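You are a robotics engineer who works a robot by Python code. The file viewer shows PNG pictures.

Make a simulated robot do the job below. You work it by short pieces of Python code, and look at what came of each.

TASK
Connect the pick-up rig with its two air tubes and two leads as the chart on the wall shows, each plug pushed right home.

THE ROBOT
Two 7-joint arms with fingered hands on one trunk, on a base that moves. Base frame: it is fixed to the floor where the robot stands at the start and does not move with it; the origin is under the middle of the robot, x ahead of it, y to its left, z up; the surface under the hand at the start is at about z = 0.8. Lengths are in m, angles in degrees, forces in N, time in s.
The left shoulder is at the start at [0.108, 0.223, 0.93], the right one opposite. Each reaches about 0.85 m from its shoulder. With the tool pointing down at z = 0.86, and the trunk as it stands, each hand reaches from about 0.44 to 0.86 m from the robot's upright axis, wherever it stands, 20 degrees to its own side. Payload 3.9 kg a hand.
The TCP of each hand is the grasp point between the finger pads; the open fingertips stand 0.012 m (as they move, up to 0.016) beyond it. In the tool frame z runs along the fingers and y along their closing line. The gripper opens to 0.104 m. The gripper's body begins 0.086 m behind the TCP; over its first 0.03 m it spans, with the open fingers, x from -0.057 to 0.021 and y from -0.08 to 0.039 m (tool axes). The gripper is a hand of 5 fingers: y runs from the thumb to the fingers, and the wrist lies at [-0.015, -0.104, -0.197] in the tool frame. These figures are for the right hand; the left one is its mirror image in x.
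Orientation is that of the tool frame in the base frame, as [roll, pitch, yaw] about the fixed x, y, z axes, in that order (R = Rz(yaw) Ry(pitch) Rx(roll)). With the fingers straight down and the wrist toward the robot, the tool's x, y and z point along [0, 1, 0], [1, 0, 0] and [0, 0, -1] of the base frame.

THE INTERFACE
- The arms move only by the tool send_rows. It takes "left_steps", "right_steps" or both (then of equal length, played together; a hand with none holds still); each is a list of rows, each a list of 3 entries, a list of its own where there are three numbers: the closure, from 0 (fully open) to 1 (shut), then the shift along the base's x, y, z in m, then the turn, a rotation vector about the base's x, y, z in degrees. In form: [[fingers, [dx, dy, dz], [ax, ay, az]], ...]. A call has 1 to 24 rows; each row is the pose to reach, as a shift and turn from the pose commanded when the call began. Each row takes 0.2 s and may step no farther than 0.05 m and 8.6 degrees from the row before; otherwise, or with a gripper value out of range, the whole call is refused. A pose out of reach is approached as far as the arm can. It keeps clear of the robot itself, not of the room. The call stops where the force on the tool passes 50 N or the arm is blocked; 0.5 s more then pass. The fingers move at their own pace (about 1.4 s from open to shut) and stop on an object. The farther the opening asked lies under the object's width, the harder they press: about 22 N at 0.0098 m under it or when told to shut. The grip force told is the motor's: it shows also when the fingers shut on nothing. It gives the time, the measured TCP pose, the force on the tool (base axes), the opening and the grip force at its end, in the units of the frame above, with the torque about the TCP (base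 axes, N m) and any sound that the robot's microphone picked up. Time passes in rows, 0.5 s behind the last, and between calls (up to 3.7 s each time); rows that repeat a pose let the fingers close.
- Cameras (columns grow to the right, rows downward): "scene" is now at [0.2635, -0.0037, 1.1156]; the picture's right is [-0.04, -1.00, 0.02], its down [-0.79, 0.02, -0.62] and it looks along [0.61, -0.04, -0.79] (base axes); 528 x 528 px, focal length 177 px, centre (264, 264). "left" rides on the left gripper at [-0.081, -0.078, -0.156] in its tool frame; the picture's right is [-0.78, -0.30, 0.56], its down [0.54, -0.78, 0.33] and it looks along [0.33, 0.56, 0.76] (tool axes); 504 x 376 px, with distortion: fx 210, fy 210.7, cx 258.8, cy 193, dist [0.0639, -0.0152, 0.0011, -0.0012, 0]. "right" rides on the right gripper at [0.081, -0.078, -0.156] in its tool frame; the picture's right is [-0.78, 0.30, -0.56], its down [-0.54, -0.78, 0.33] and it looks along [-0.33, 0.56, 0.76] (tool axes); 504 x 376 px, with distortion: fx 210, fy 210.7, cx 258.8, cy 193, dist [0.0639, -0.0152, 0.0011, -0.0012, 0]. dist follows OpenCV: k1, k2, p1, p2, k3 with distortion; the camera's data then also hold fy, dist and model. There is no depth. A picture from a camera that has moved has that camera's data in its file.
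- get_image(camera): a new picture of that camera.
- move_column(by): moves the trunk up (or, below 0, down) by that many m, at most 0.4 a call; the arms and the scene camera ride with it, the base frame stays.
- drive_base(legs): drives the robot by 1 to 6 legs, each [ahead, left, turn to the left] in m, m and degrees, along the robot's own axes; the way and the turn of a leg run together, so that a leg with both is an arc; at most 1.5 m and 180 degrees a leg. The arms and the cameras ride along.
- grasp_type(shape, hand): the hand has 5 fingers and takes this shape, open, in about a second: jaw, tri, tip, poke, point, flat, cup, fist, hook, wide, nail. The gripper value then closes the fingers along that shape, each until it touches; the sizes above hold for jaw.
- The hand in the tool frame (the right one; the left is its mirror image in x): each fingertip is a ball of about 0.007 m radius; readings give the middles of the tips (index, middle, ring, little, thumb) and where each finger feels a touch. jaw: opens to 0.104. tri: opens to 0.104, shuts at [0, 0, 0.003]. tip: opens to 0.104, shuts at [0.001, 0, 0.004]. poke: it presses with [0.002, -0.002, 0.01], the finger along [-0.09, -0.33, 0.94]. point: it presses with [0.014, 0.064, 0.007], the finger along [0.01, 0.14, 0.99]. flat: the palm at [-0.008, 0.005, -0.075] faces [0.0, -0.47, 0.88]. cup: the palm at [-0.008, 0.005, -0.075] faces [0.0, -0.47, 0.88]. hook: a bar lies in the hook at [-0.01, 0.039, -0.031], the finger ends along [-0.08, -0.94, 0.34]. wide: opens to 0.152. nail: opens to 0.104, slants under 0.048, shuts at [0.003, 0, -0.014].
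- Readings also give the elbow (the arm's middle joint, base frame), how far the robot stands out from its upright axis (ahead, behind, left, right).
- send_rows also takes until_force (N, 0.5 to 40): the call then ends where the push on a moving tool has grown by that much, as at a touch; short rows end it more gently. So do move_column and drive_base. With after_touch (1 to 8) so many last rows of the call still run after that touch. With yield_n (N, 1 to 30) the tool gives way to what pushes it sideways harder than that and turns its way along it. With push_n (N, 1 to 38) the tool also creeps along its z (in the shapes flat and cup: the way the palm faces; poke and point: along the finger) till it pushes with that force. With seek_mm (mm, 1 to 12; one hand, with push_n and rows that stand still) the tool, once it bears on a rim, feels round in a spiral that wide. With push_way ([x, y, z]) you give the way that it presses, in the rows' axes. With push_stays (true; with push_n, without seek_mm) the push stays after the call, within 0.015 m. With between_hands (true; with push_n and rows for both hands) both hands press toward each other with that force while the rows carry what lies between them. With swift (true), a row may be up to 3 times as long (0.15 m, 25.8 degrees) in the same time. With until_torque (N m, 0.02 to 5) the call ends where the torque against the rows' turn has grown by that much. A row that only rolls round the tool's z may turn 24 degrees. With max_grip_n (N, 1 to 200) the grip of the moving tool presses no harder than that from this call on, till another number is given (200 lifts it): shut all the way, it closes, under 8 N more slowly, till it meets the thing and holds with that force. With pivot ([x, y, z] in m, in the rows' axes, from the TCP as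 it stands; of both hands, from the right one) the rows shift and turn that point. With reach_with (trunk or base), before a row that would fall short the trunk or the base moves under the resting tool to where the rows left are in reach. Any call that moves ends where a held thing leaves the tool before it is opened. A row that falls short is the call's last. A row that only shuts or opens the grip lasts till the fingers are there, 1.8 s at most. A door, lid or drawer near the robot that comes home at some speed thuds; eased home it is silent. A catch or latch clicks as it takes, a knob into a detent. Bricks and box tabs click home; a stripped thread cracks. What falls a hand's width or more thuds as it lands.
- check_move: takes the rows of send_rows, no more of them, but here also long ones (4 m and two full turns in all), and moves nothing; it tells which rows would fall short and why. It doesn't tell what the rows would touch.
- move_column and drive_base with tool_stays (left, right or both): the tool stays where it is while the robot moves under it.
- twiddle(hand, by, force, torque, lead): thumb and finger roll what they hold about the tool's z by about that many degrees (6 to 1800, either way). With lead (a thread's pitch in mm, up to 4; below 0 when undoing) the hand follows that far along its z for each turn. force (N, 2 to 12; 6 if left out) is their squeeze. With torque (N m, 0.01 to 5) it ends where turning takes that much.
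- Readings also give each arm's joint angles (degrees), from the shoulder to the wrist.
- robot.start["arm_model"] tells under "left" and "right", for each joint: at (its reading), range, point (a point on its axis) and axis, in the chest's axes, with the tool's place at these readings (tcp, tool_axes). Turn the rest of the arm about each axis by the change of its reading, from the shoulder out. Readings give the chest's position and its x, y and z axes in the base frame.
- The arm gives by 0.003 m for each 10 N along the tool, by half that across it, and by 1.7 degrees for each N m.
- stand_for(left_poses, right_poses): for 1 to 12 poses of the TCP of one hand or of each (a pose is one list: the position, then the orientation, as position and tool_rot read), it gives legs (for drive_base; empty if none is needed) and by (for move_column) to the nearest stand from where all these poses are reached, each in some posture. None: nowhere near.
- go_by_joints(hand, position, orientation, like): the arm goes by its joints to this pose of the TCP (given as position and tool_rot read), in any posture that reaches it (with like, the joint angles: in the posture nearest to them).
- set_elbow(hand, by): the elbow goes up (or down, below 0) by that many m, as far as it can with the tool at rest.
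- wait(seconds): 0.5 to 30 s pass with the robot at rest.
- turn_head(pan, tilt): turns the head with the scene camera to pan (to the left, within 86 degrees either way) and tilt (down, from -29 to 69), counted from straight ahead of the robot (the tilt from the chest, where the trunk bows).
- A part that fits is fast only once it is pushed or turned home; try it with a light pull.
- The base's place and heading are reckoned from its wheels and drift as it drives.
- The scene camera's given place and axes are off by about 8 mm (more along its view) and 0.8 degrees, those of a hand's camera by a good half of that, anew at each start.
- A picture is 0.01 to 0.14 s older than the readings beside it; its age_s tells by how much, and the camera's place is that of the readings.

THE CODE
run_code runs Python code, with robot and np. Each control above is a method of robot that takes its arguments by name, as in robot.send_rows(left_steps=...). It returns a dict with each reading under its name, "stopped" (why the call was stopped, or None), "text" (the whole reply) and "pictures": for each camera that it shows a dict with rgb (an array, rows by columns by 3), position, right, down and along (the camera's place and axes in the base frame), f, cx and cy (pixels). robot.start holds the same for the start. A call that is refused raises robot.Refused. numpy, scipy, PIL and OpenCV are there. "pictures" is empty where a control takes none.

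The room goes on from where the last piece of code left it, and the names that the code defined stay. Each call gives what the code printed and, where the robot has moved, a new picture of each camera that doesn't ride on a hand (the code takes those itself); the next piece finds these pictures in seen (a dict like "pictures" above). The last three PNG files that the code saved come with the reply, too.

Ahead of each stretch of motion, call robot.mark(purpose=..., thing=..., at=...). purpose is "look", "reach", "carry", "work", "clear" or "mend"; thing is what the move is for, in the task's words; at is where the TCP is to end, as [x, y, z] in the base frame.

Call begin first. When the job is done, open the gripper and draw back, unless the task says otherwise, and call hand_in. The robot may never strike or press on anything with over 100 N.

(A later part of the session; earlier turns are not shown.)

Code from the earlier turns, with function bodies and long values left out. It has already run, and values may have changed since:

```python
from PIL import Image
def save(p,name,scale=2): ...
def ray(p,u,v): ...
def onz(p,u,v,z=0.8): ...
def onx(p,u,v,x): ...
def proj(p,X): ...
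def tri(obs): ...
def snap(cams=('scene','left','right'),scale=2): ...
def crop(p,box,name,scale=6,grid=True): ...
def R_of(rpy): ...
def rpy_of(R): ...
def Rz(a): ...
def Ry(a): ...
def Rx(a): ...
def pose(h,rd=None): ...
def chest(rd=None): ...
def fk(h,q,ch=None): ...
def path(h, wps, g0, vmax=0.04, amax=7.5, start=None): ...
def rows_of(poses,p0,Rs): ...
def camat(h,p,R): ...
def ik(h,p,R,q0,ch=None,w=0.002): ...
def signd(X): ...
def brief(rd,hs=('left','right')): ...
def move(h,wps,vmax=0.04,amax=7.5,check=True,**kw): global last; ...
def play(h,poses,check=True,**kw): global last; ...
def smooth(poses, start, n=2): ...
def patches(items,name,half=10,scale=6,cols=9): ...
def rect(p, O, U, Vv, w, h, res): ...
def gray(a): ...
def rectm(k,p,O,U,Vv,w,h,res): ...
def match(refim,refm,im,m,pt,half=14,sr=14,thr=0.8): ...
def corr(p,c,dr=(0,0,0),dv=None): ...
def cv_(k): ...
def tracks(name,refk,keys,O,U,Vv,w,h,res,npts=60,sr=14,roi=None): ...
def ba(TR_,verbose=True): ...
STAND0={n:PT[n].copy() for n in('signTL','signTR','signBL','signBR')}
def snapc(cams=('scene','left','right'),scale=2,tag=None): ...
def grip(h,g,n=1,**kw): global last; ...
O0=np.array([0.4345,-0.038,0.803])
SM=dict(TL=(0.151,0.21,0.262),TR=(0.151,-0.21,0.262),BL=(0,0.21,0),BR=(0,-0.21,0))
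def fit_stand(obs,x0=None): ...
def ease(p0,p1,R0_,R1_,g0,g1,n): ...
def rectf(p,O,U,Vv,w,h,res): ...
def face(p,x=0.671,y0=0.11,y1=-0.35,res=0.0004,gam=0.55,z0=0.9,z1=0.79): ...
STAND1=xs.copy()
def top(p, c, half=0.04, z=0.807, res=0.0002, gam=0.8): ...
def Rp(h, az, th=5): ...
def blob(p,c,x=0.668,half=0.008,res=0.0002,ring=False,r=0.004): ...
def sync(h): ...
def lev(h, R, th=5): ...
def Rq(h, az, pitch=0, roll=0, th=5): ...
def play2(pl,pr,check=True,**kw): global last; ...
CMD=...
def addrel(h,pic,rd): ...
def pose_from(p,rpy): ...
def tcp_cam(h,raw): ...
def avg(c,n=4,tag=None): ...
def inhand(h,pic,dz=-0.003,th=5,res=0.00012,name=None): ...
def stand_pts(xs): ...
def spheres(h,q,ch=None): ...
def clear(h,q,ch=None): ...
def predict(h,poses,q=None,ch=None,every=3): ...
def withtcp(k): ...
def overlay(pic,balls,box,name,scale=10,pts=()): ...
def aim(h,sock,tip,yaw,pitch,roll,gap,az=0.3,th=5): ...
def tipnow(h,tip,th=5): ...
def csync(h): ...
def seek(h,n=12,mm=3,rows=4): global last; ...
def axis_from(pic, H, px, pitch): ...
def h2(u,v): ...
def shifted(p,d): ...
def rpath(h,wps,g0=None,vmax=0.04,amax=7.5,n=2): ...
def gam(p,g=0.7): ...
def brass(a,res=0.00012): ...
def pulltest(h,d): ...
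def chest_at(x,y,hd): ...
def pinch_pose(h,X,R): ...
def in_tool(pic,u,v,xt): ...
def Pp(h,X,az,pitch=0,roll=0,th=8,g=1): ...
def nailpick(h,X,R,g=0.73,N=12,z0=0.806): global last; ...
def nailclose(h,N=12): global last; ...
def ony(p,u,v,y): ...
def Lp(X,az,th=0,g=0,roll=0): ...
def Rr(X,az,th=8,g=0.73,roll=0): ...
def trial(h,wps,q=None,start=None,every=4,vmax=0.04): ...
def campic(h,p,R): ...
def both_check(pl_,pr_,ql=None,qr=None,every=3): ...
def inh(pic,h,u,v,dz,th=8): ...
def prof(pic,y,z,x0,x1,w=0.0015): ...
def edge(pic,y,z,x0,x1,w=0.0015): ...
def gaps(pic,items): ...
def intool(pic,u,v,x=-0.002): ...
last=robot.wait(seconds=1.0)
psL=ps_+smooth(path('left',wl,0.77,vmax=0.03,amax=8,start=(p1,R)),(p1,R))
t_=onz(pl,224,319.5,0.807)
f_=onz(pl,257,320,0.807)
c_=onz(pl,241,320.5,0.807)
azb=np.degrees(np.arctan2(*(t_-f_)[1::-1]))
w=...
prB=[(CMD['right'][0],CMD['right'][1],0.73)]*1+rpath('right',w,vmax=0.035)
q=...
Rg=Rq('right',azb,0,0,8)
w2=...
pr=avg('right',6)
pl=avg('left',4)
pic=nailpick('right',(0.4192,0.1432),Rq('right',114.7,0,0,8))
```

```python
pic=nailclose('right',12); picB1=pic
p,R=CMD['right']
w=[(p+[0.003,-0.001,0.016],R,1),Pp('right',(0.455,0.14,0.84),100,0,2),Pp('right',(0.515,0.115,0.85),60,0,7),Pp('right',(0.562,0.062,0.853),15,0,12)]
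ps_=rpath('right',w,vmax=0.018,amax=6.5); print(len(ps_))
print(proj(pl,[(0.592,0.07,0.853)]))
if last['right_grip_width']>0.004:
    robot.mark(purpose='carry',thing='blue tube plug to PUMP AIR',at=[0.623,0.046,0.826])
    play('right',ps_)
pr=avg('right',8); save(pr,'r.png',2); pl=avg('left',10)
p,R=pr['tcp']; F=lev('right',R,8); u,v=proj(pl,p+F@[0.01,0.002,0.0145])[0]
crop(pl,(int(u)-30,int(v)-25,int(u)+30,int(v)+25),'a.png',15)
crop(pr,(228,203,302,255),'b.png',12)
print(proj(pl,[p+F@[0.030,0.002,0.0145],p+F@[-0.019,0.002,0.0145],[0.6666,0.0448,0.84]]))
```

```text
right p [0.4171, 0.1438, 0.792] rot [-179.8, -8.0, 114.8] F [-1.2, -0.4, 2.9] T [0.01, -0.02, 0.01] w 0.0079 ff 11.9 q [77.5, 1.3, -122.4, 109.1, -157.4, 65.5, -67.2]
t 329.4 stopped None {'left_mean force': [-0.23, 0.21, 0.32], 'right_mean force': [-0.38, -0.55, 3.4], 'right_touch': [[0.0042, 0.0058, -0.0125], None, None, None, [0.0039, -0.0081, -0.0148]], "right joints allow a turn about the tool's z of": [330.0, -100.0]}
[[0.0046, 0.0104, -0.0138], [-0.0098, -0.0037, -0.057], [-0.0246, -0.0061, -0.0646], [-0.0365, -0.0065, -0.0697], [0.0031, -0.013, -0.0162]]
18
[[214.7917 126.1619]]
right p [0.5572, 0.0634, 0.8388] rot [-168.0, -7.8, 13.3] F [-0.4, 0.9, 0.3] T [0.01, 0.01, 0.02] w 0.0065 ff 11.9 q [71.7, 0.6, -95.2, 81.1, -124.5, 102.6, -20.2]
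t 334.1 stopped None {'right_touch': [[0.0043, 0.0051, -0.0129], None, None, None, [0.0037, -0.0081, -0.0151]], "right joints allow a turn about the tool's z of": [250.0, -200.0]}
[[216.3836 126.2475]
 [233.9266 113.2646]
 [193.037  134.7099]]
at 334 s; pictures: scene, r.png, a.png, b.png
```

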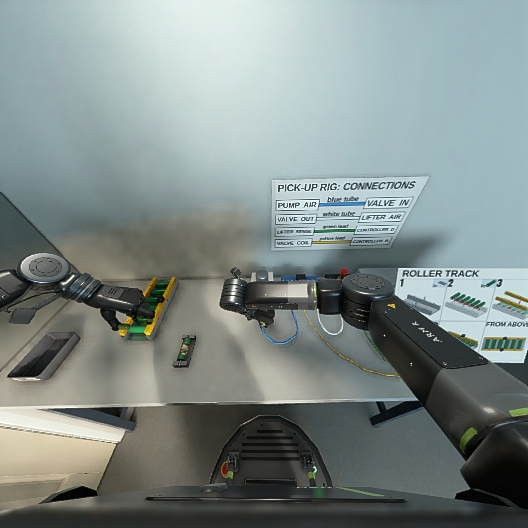

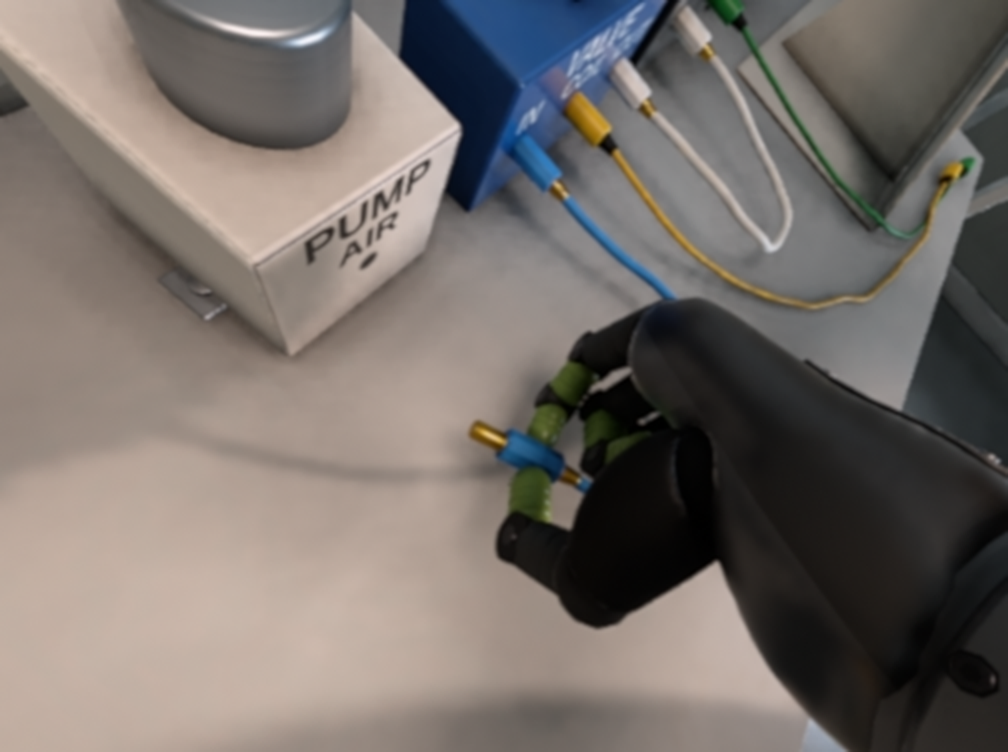

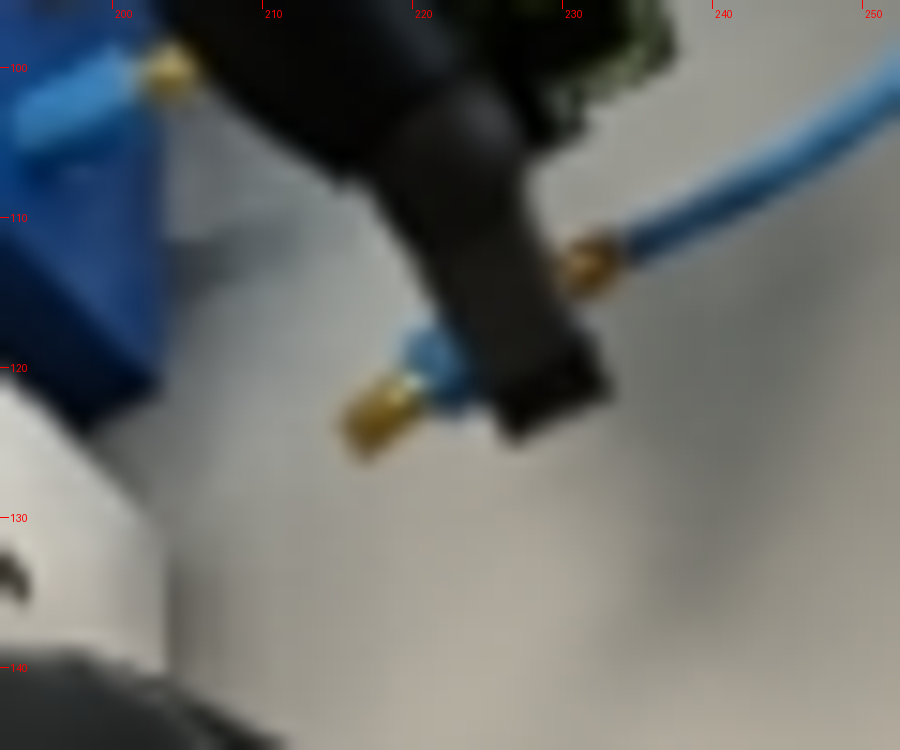

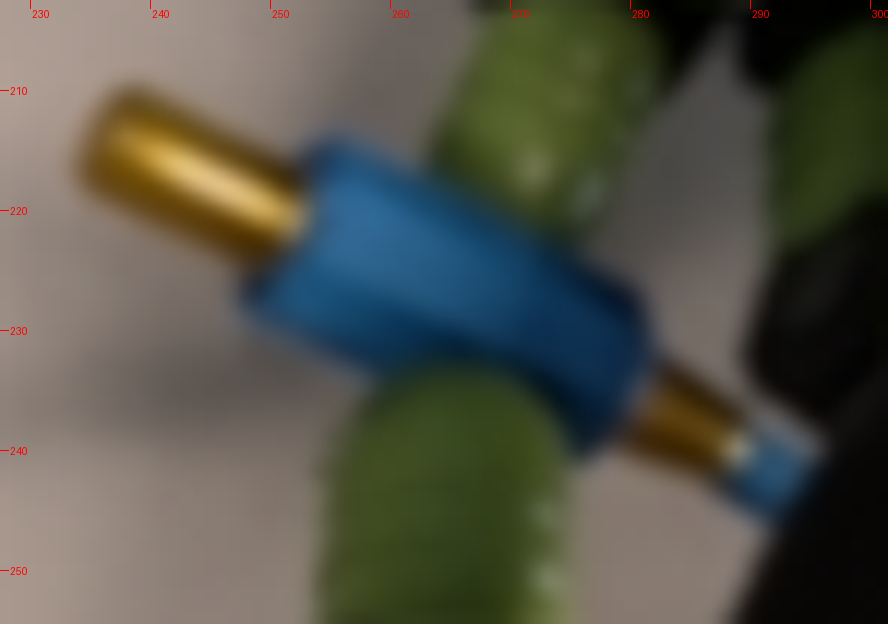

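```python
p,R=pr['tcp']; F=lev('right',R,8)
off=np.array([-0.2,0.7])
T_,e1=tri([(pr,236.0,213.7),(pl,*(np.array([216.2,124.7])+off))]); Fe,e2=tri([(pr,288.2,240.6),(pl,*(np.array([233.7,112.3])+off))])
t_=F.T@(T_-p); f_=F.T@(Fe-p); d=t_-f_
print(t_,f_,e1,e2,np.linalg.norm(d),'yaw',np.degrees(np.arctan2(d[1],d[0])),'pitch',np.degrees(np.arctan2(d[2],d[0])))
print(blob(pr,(0.0448,0.84),x=0.6666,r=0.004),onz(pr,184.3,130.3,0.84),p,CMD['right'][0])
crop(pr,(165,115,205,145),'a.png',18); crop(pl,(183,122,208,145),'b.png',28)
gaps(pr,(('in',-0.0603),('coil',-0.110),('out',-0.1595)))
```

```text
[0.0302 0.004  0.0168] [-0.0184  0.0027  0.0156] [0.0012, 0.0012] [0.0003, 0.0003] 0.04859375444729731 yaw 1.593692613491912 pitch 1.4325214728534368
(array([0.6666, 0.047 , 0.8392]), 0.7538101673126221) [0.6659 0.047  0.84  ] [0.5594 0.0643 0.837 ] [0.5603 0.0648 0.8383]
in ferrule end 630.7 body back 641.5 body front 669.0
coil ferrule end 632.2 body back 641.1 body front 669.8
out ferrule end 632.8 body back 642.0 body front 666.9
at 334 s; pictures: a.png, b.png
```

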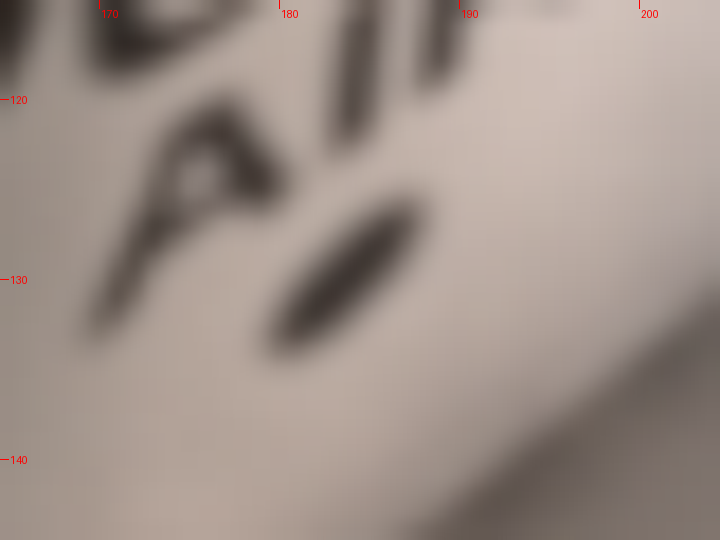

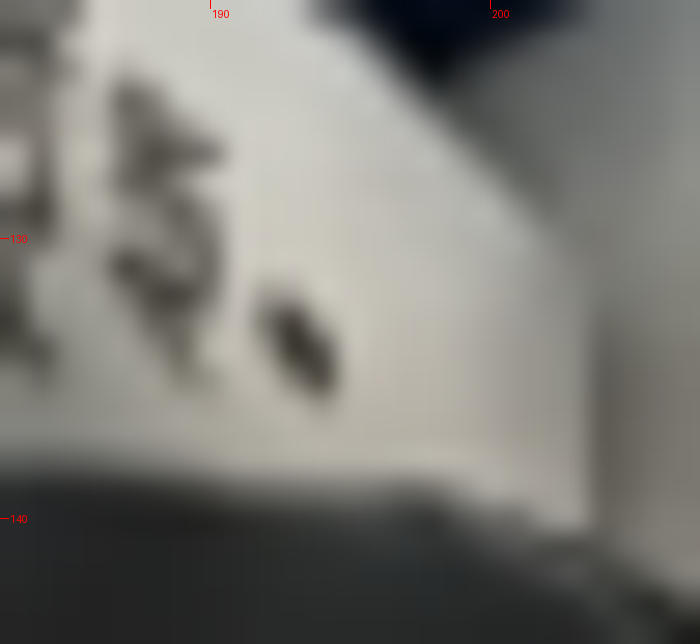

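```python
Image.fromarray(top(pr,(0.65,-0.005),half=0.075,z=0.840,res=0.00017)).save('c.png')
tipB2=inh(pr,'right',236.0,213.7,0.016); print(tipB2)
skP=np.array([0.6666,0.0465,0.8397])
a,B=aim('right',skP,tipB2,1.5,1,12,0.012,th=8)
a0,B0=aim('right',skP+[0,0.003,0.004],tipB2,1.5,1,12,0.04,az=4,th=8)
CMD['right']=pr['tcp']
ps_=rpath('right',[(a0,B0,1),(a,B,1)],vmax=0.014,amax=5)
play('right',ps_)
pr=avg('right',8); pl=avg('left',10)
Image.fromarray(top(pr,(0.65,-0.005),half=0.075,z=0.840,res=0.00017)).save('a.png')
p,R=pr['tcp']; F=lev('right',R,8); print(a,p,p+F@tipB2,pr['position'])
crop(pl,(183,112,228,147),'b.png',20); print(proj(pl,[p+F@tipB2,p+F@[-0.0184,0.0023,0.0147],skP]))
```

```text
[0.0311 0.0042 0.016 ]
right p [0.6216, 0.0458, 0.8246] rot [-168.0, -6.6, -3.0] F [0.5, 0.7, 1.2] T [0.0, 0.0, -0.01] w 0.0065 ff 12.1 q [71.5, -4.9, -92.3, 57.9, -121.8, 99.9, -21.5]
t 335.9 stopped None {'right_touch': [[0.0041, 0.0048, -0.0132], None, None, None, [0.0045, -0.008, -0.0155]], "right joints allow a turn about the tool's z of": [60.0, -200.0]}
[0.6231 0.0462 0.8239] [0.623  0.0463 0.8253] [0.6545 0.0464 0.8411] [0.6876 0.0869 0.9959]
[[196.3158 132.0049]
 [213.105  123.6164]
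 [192.8002 134.3436]]
at 336 s; pictures: scene, c.png, a.png, b.png
```

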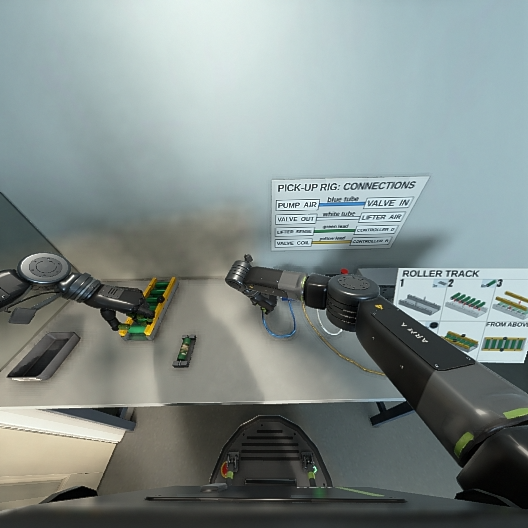

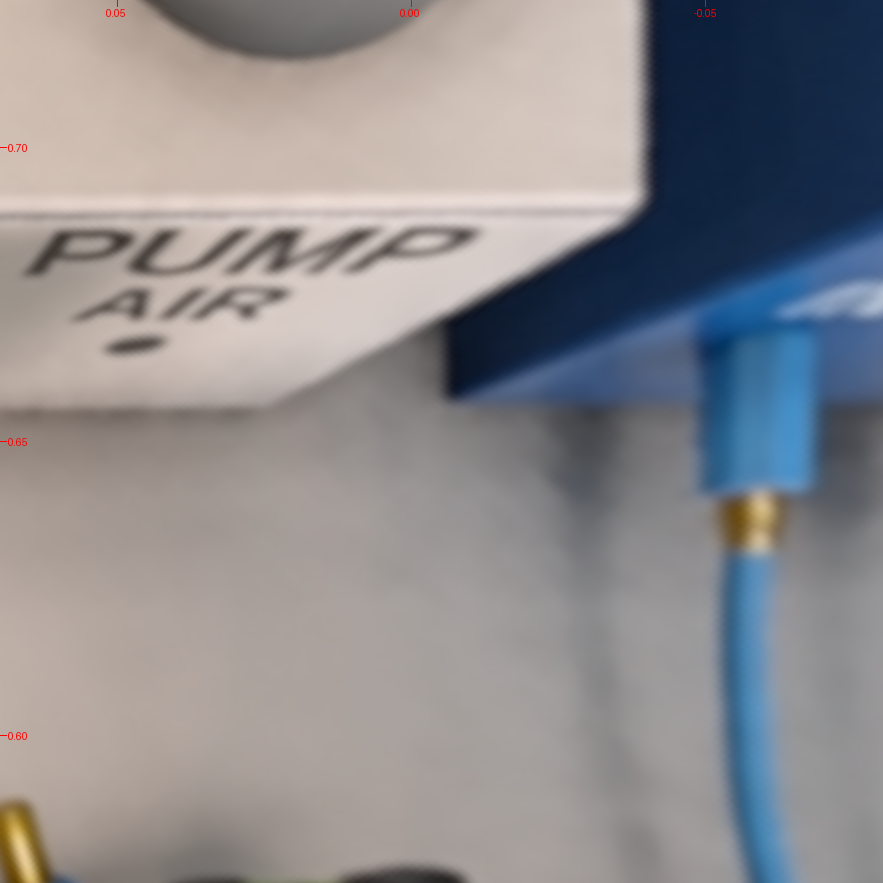

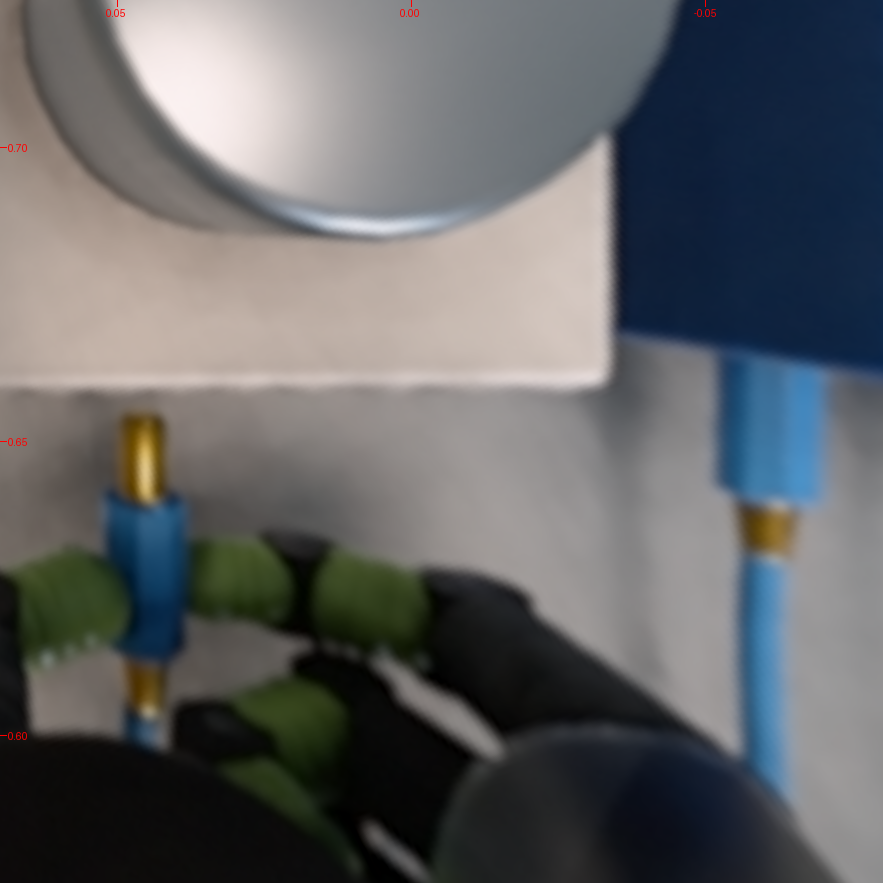

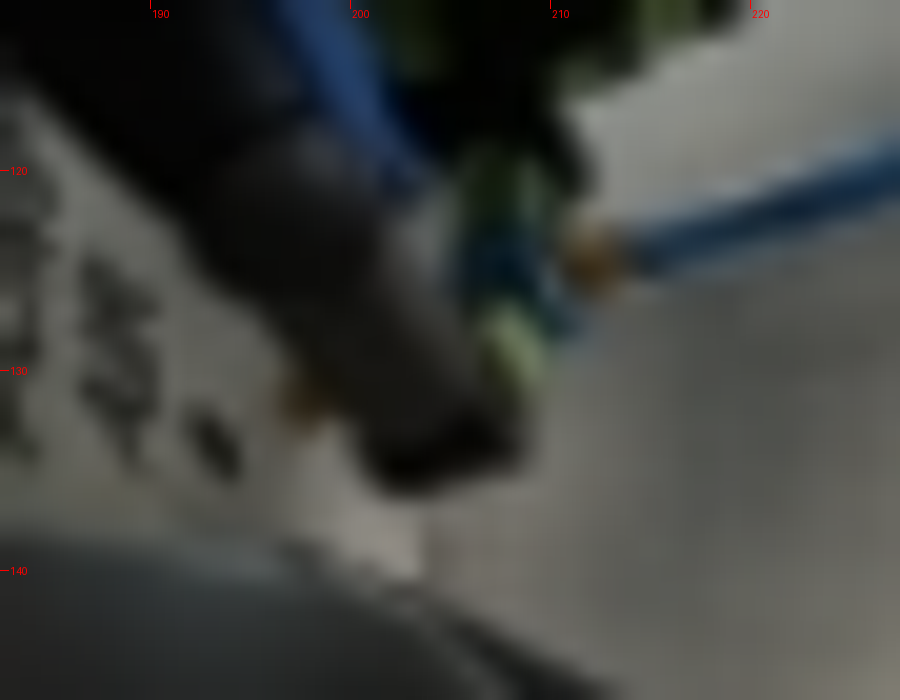

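```python
p,R=pr['tcp']; CMD['right']=(p,R)
d=np.array([0,-0.001,-0.0002])
robot.mark(purpose='work',thing='push blue tube plug into PUMP AIR',at=list(map(float,p+d+[0.027,0,0])))
ps_=path('right',[(p+d+[0.004,0,0],R,1),(p+d+[0.028,0,0],R,1)],1,vmax=0.003,start=CMD['right'])
play('right',ps_,until_force=5,check=False)
pr=avg('right',6); p,R=pr['tcp']; print('tip',p+lev('right',R,8)@tipB2)
Image.fromarray(top(pr,(0.65,-0.005),half=0.075,z=0.840,res=0.00017)).save('a.png')
pl=avg('left',8); crop(pl,(183,112,228,147),'b.png',20)
```

```text
right p [0.6404, 0.0455, 0.8253] rot [-168.0, -6.9, -2.8] F [1.2, 0.9, 1.5] T [-0.02, -0.03, 0.03] w 0.0066 ff 12.1 q [72.1, -7.0, -92.6, 51.5, -121.8, 97.7, -25.3]
t 338.0 stopped stopped in row 8 (right hand): the force on the tool changed by as much as was asked; the commanded pose now lies on the row's line, as far along as the tool got {'right_touch': [[0.0047, 0.0055, -0.0134], None, None, None, [0.004, -0.0093, -0.0158]], "right joints allow a turn about the tool's z of": [30.0, -200.0], 'stopped in row 8 (right hand)': "the force on the tool changed by as much as was asked; the commanded pose now lies on the row's line, as far along as the tool got"}
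tip [0.6722 0.0473 0.8391]
at 338 s; pictures: scene, a.png, b.png
```

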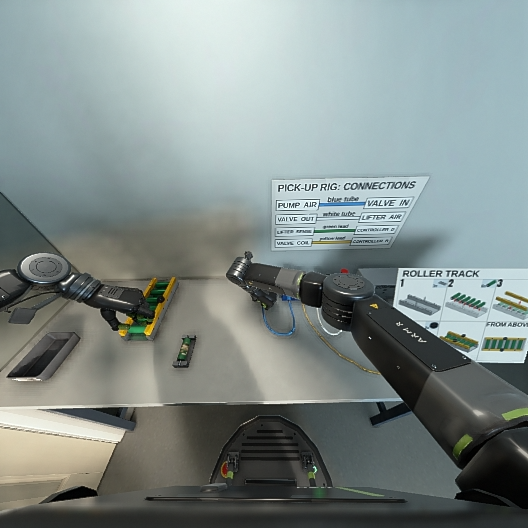

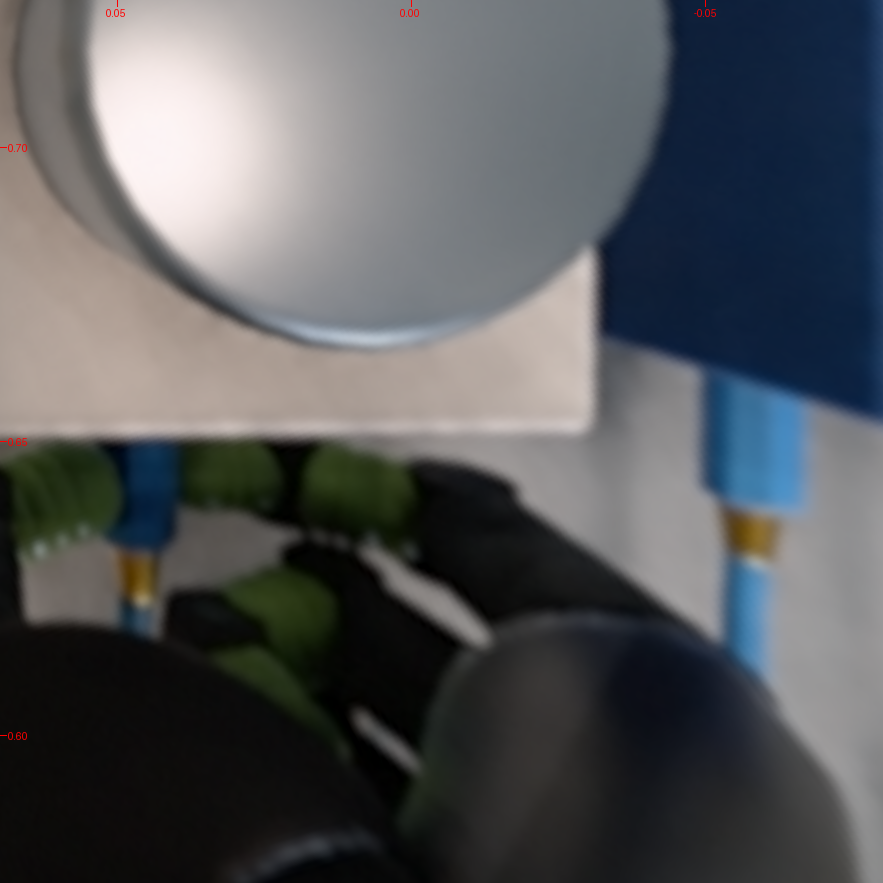

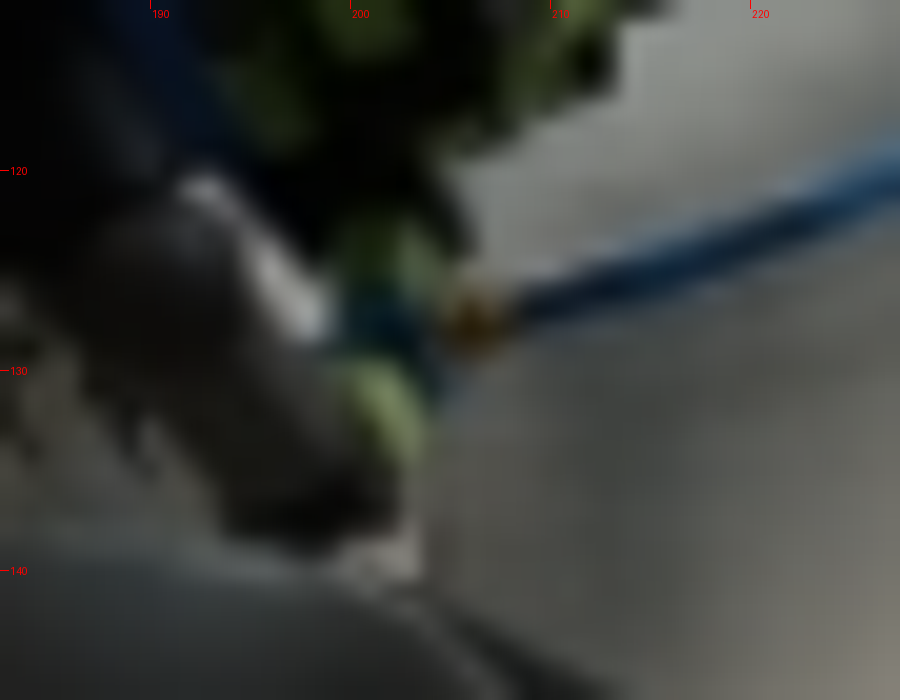

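```python
p,R=pr['tcp']; CMD['right']=(p,R)
d=np.array([0,-0.0005,0.0008])
ps_=path('right',[(p+d+[0.003,0,0],R,1),(p+d+[0.0215,0,0],R,1)],1,vmax=0.0032,start=CMD['right'])
rr=play('right',ps_,until_force=25,max_grip_n=200,check=False)
pr=avg('right',4); print(pr['tcp'][0],CMD['right'][0])
Image.fromarray(top(pr,(0.65,-0.005),half=0.075,z=0.840,res=0.00017)).save('a.png')
```

```text
right p [0.6491, 0.0458, 0.8249] rot [-168.0, -6.6, -2.8] F [-18.0, 0.1, 2.1] T [-0.02, -0.26, -0.14] w 0.0064 ff 22.0 q [72.5, -9.4, -92.7, 45.2, -121.4, 96.0, -28.9]
t 339.9 stopped None {'right_touch': [[0.0032, 0.0042, -0.0145], None, None, None, [0.0006, -0.0086, -0.0149]], "right joints allow a turn about the tool's z of": [20.0, -200.0], 'heard': 'snap'}
[0.6512 0.0451 0.826 ] [0.6622 0.0465 0.8239]
at 340 s; pictures: scene, a.png
```

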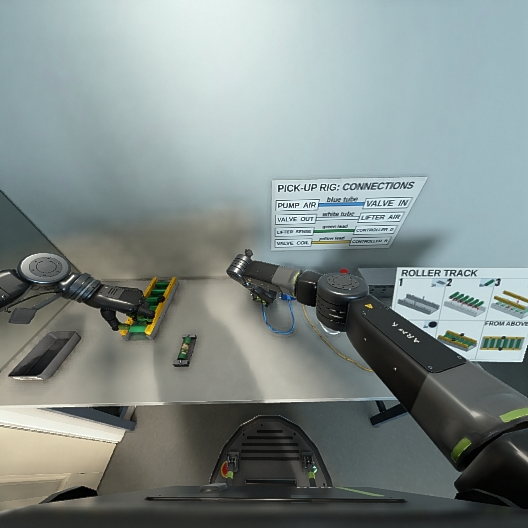

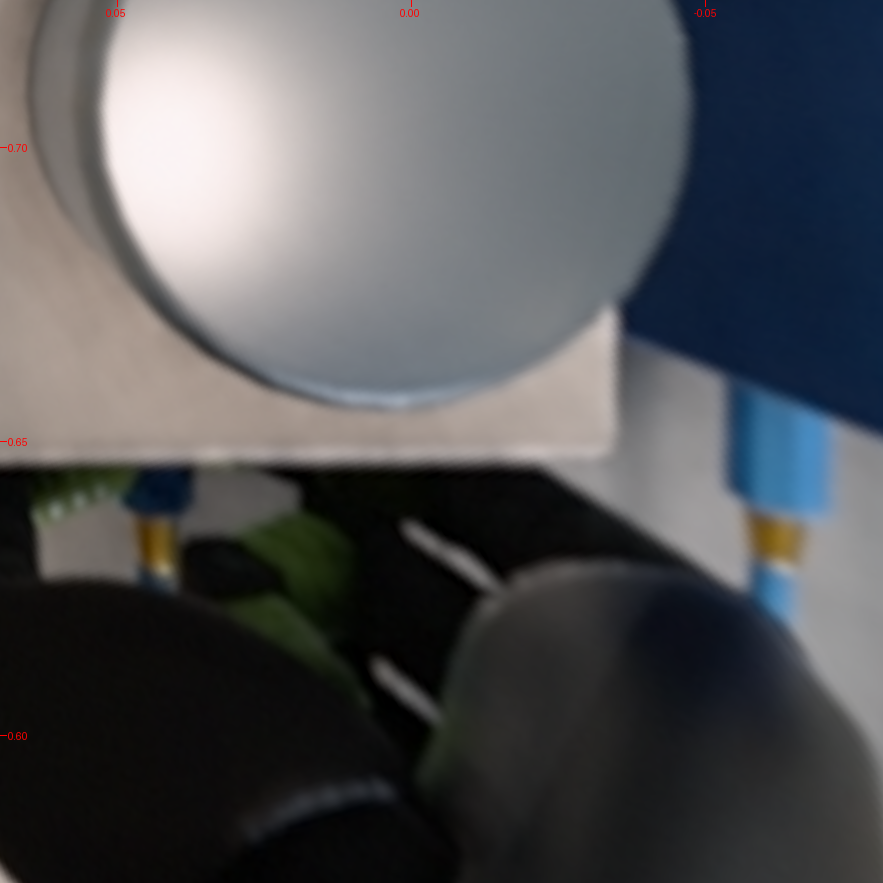

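```python
robot.mark(purpose='work',thing='light pull on blue plug in PUMP AIR',at=list(map(float,CMD['right'][0]-[0.0165,0,0])))
pulltest('right',0.0168)
pr=avg('right',2)
Image.fromarray(top(pr,(0.65,-0.005),half=0.075,z=0.840,res=0.00017)).save('a.png')
```

```text
right p [0.6462, 0.0444, 0.8257] rot [-168.0, -6.8, -2.8] F [8.7, 2.4, 0.6] T [-0.05, 0.12, 0.04] w 0.0057 ff 22.3 q [72.6, -7.3, -92.7, 50.3, -121.5, 97.3, -26.2]
t 341.2 stopped None {'left_mean force': [-0.27, -0.02, 0.43], 'right_mean force': [9.34, 3.72, -0.32], 'right_touch': [[0.0043, 0.0049, -0.0136], None, None, None, [0.0028, -0.0083, -0.0157]], "right joints allow a turn about the tool's z of": [30.0, -200.0]}
at 341 s; pictures: scene, a.png
```

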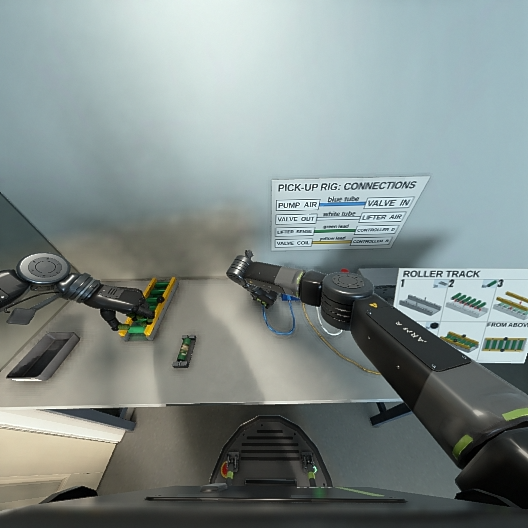

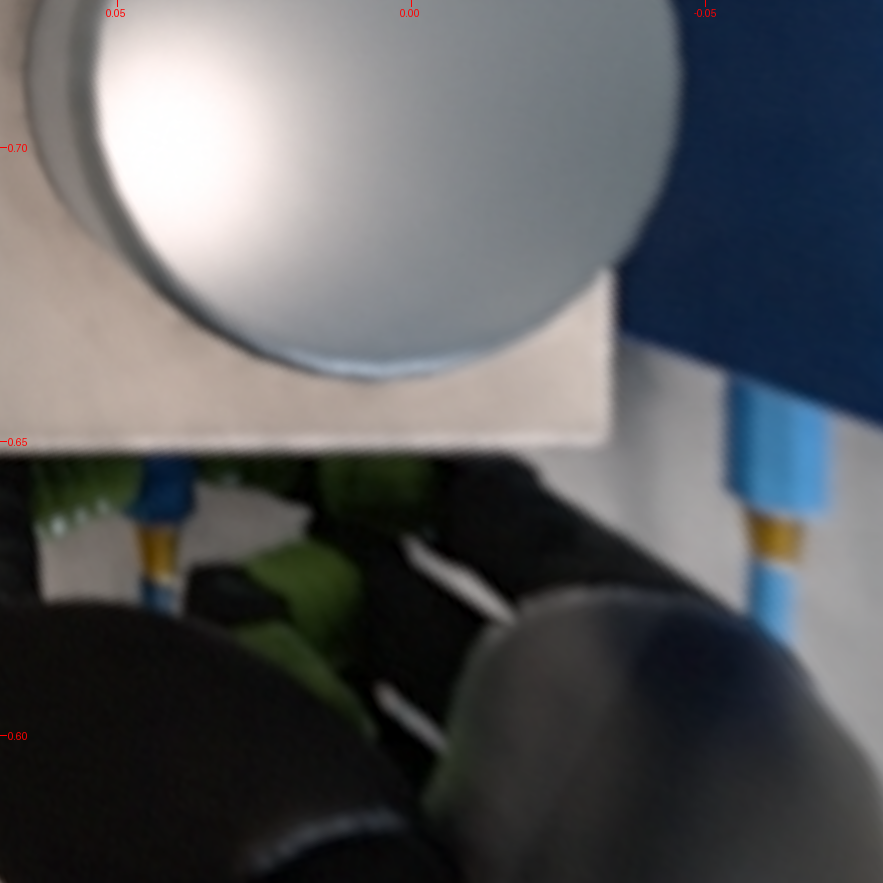

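```python
p,R=CMD['right']; up=-R[:,2]
robot.mark(purpose='work',thing='press blue plug home in PUMP AIR',at=list(map(float,p+[0.005,0,0])))
play('right',[(p+[0.005,0,0],R,1),(p+[0.010,0,0],R,1),(p+[0.0145,0,0],R,1),(p+[0.0145,0,0],R,1)],check=False)
robot.mark(purpose='clear',thing='blue plug in PUMP AIR',at=[0.57,0.0,0.90])
p2=p+[0.004,-0.0005,0.001]
ps_=[(p+[0.009,0,0],R,1),(p2,R,1),(p2,R,0.88),(p2,R,0.76),(p2,R,0.76)]
ps_+=smooth(path('right',[(p2+up*0.035,R,0.76),(np.array([0.572,-0.005,0.90]),Rq('right',12,0,6,8),0.73)],0.76,vmax=0.025,start=(p2,R)),(p2,R))
play('right',ps_,check=False)
pr=avg('right',12); save(pr,'r.png',2)
gaps(pr,(('pump',0.0455),('in',-0.0603),('coil',-0.110),('out',-0.1595)))
print([edge(pr,y,0.8006,0.660,0.676,0.004) for y in(0.085,0.075,0.02,0.01)])
Image.fromarray(top(pr,(0.63,-0.05),half=0.13,z=0.840,res=0.00028)).save('a.png')
ps=avg('scene',8); print(ps['position'])
```

```text
right p [0.6492, 0.0446, 0.8256] rot [-168.0, -6.4, -2.9] F [-13.9, -0.9, 0.0] T [-0.01, -0.16, -0.09] w 0.0052 ff 22.0 q [72.7, -9.1, -92.8, 45.7, -121.1, 96.2, -28.7]
t 342.2 stopped None {'right_touch': [[0.0034, 0.0043, -0.0138], None, None, None, [0.0, -0.008, -0.0163]], "right joints allow a turn about the tool's z of": [20.0, -200.0]}
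right p [0.5717, -0.0073, 0.9027] rot [-173.9, -7.8, 11.1] F [0.6, 0.3, 0.3] T [0.01, -0.02, 0.01] w 0.0276 ff 0.0 q [86.7, 8.1, -102.7, 90.8, -110.9, 104.1, -16.0]
t 345.8 stopped None {"right joints allow a turn about the tool's z of": [210.0, -170.0]}
pump ferrule end 629.6 body back 639.5 body front 669.7
in ferrule end 631.0 body back 640.5 body front 667.6
coil ferrule end 631.9 body back 640.6 body front 668.7
out ferrule end 632.2 body back 641.0 body front 669.2
[np.float64(666.4), np.float64(666.3), np.float64(666.7), np.float64(666.9)]
[0.2088 0.0315 1.4094]
at 346 s; pictures: scene, r.png, a.png
```

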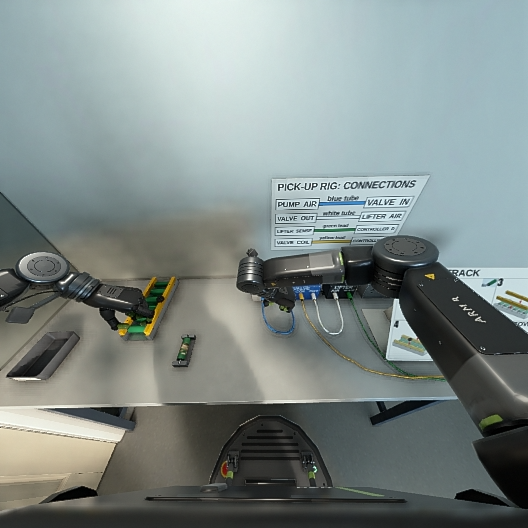

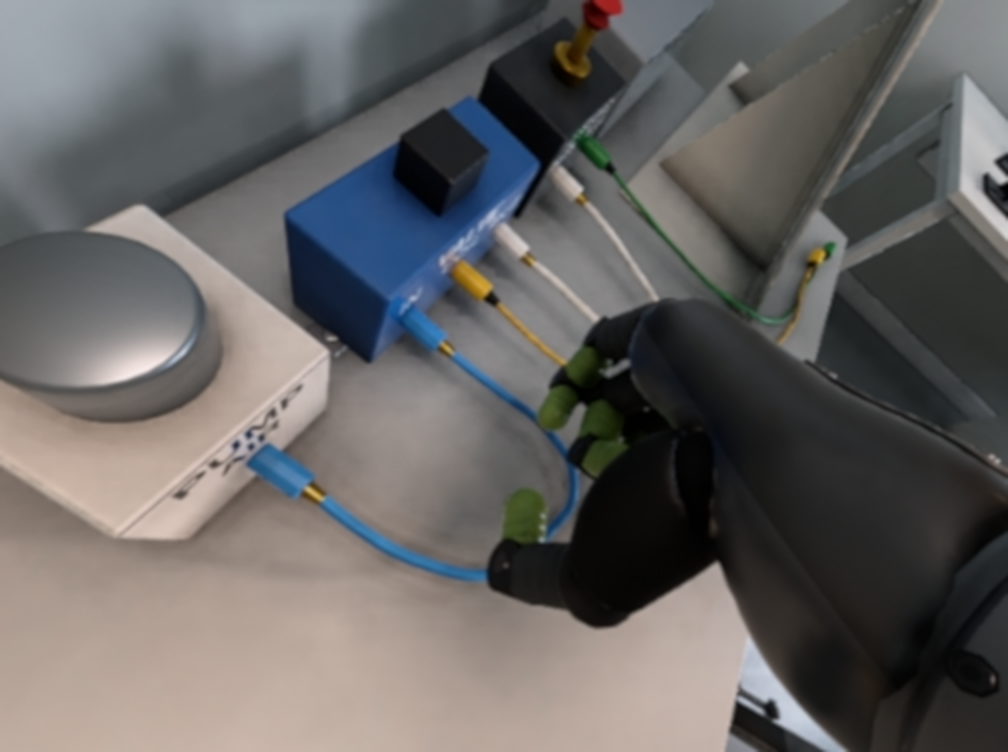

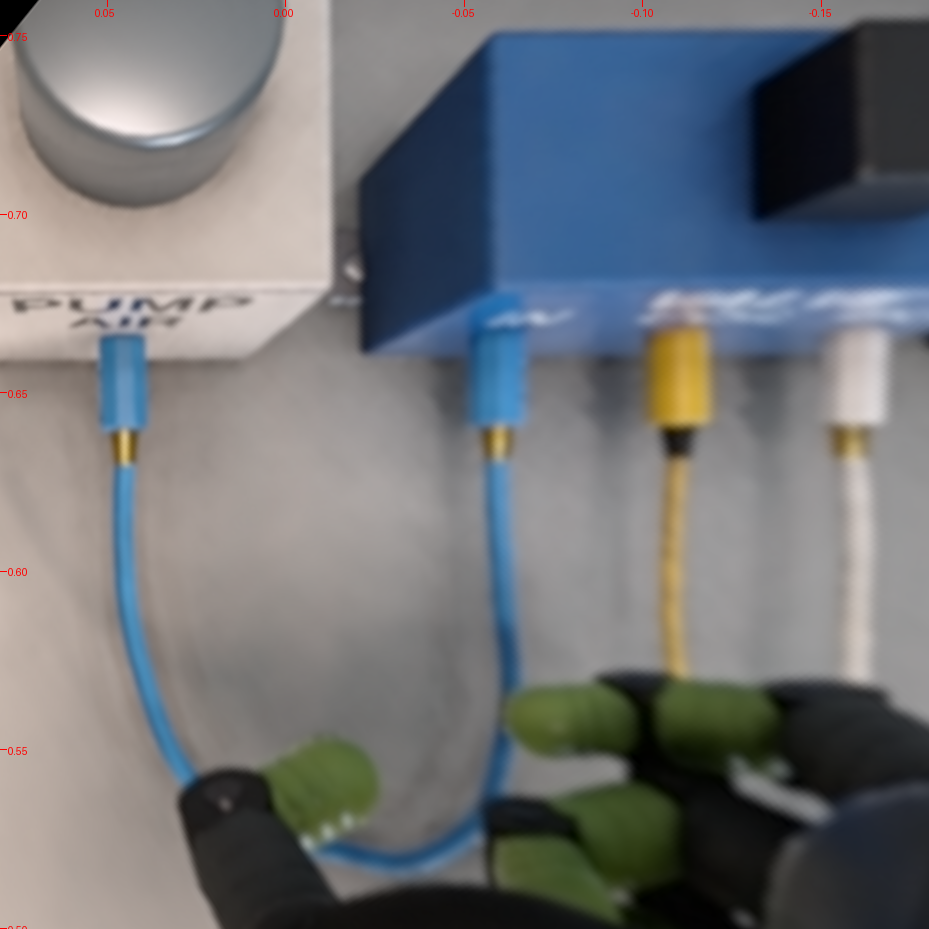

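```python
pl=avg('left',10); ps=avg('scene',10)
crop(pl,(185,0,300,150),'a.png',7); crop(ps,(240,280,490,410),'b.png',5)
print(O0,STAND0 if 'STAND0' in globals() else None); print(STAND1); print(SM)
print(last['chest position'],last['trunk travel left (down, up)'],last['robot x, y, heading'],last['stands out'])
```

```text
[ 0.4345 -0.038   0.803 ] {'signTL': array([0.5726, 0.1811, 1.0649]), 'signTR': array([ 0.5986, -0.2373,  1.0651]), 'signBL': array([0.423 , 0.1716, 0.8034]), 'signBR': array([ 0.4482, -0.2468,  0.8066])}
[ 0.42   -0.5497  0.8042 -0.0034  0.0037 -0.033 ]
{'TL': (0.151, 0.21, 0.262), 'TR': (0.151, -0.21, 0.262), 'BL': (0, 0.21, 0), 'BR': (0, -0.21, 0), 'KL': (0.19, 0.21, 0), 'KR': (0.19, -0.21, 0)}
[0.0957, 0.0301, 1.2058] [-0.323, 0.068] [0.1196, 0.0272, -0.7] [0.476, 0.354, 0.611, 0.31]
at 346 s; pictures: a.png, b.png
```

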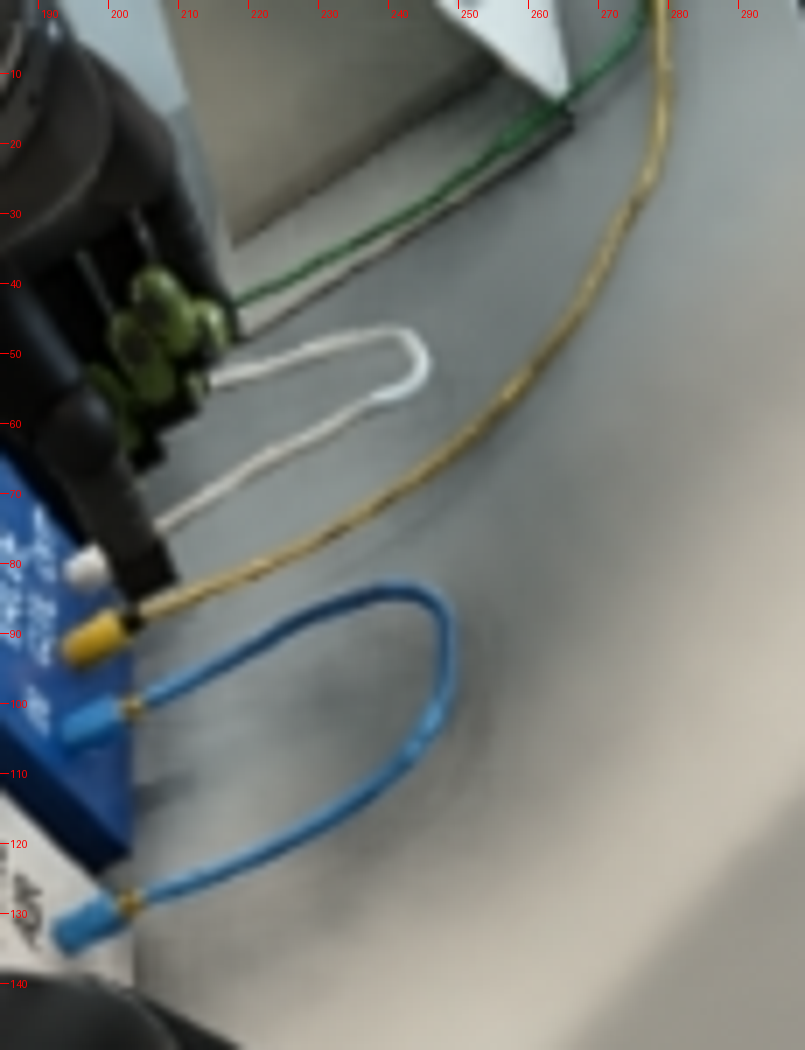

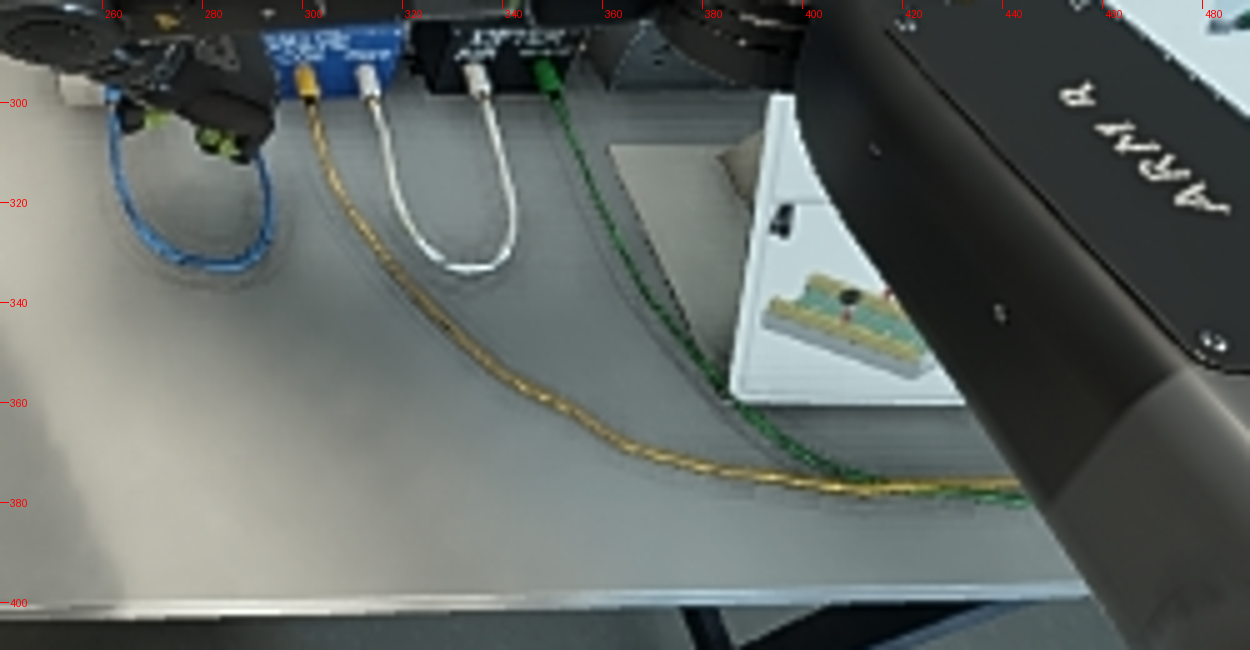

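```python
def curve3(pa,ptsa,pb,ptsb,z0=0.80,z1=0.86):
    B=np.array(ptsb,float); Bd=np.concatenate([np.linspace(B[i],B[i+1],30) for i in range(len(B)-1)]); out=[]
    for u,v in ptsa:
        zs=np.arange(z0,z1,0.0005); P=np.array([onz(pa,u,v,z) for z in zs]); uv=proj(pb,P)
        d=np.linalg.norm(uv[:,None]-Bd[None],axis=2).min(1); i=d.argmin(); out.append(P[i].round(3).tolist()+[round(d[i],1)])
    return out
L=lambda x,y:(185+x/7,y/7); S=lambda x,y:(240+x/5,280+y/5)
blueL=[L(*a) for a in((145,700),(230,655),(320,607),(390,591),(430,600),(448,640),(445,690),(420,745),(370,795),(300,838),(220,875),(145,898))]
blueS=[S(*a) for a in((115,150),(128,210),(165,252),(215,266),(255,250),(269,210))]
print('blue',curve3(ps,blueS,pl,blueL))
yelL=[L(*a) for a in((145,610),(270,565),(380,505),(470,435),(540,355),(600,270),(648,180),(662,100),(660,0))]
yelS=[S(*a) for a in((315,115),(335,185),(375,250),(425,305),(490,368),(560,408),(630,447),(710,467))]
print('yellow',curve3(ps,yelS,pl,yelL))
whL=[L(*a) for a in((160,527),(270,455),(380,398),(415,385),(424,360),(405,335),(370,333),(300,355),(215,383))]
whS=[S(*a) for a in((385,160),(400,220),(430,257),(470,269),(500,257),(514,215))]
print('white',curve3(ps,whS,pl,whL))
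print('edge',onz(ps,300,400.5,0.8006),onz(ps,400,399,0.8006))
```

```text
blue [[0.599, 0.042, 0.831, np.float64(0.1)], [0.552, 0.033, 0.825, np.float64(0.1)], [0.52, 0.008, 0.822, np.float64(0.1)], [0.509, -0.026, 0.822, np.float64(0.3)], [0.519, -0.055, 0.825, np.float64(0.0)], [0.547, -0.068, 0.829, np.float64(0.1)]]
yellow [[0.623, -0.114, 0.837, np.float64(0.2)], [0.569, -0.121, 0.824, np.float64(0.3)], [0.523, -0.142, 0.813, np.float64(0.0)], [0.487, -0.169, 0.805, np.float64(0.0)], [0.444, -0.2, 0.807, np.float64(0.1)], [0.422, -0.238, 0.801, np.float64(0.1)], [0.397, -0.27, 0.807, np.float64(0.1)], [0.386, -0.312, 0.807, np.float64(0.0)]]
white [[0.579, -0.157, 0.841, np.float64(0.2)], [0.532, -0.157, 0.839, np.float64(0.1)], [0.5, -0.167, 0.847, np.float64(0.1)], [0.506, -0.203, 0.817, np.float64(0.0)], [0.512, -0.224, 0.822, np.float64(0.0)], [0.543, -0.244, 0.824, np.float64(0.0)]]
edge [ 0.3247 -0.0581  0.8006] [ 0.3247 -0.3336  0.8006]
at 346 s; pictures: none, as the robot has not moved
```

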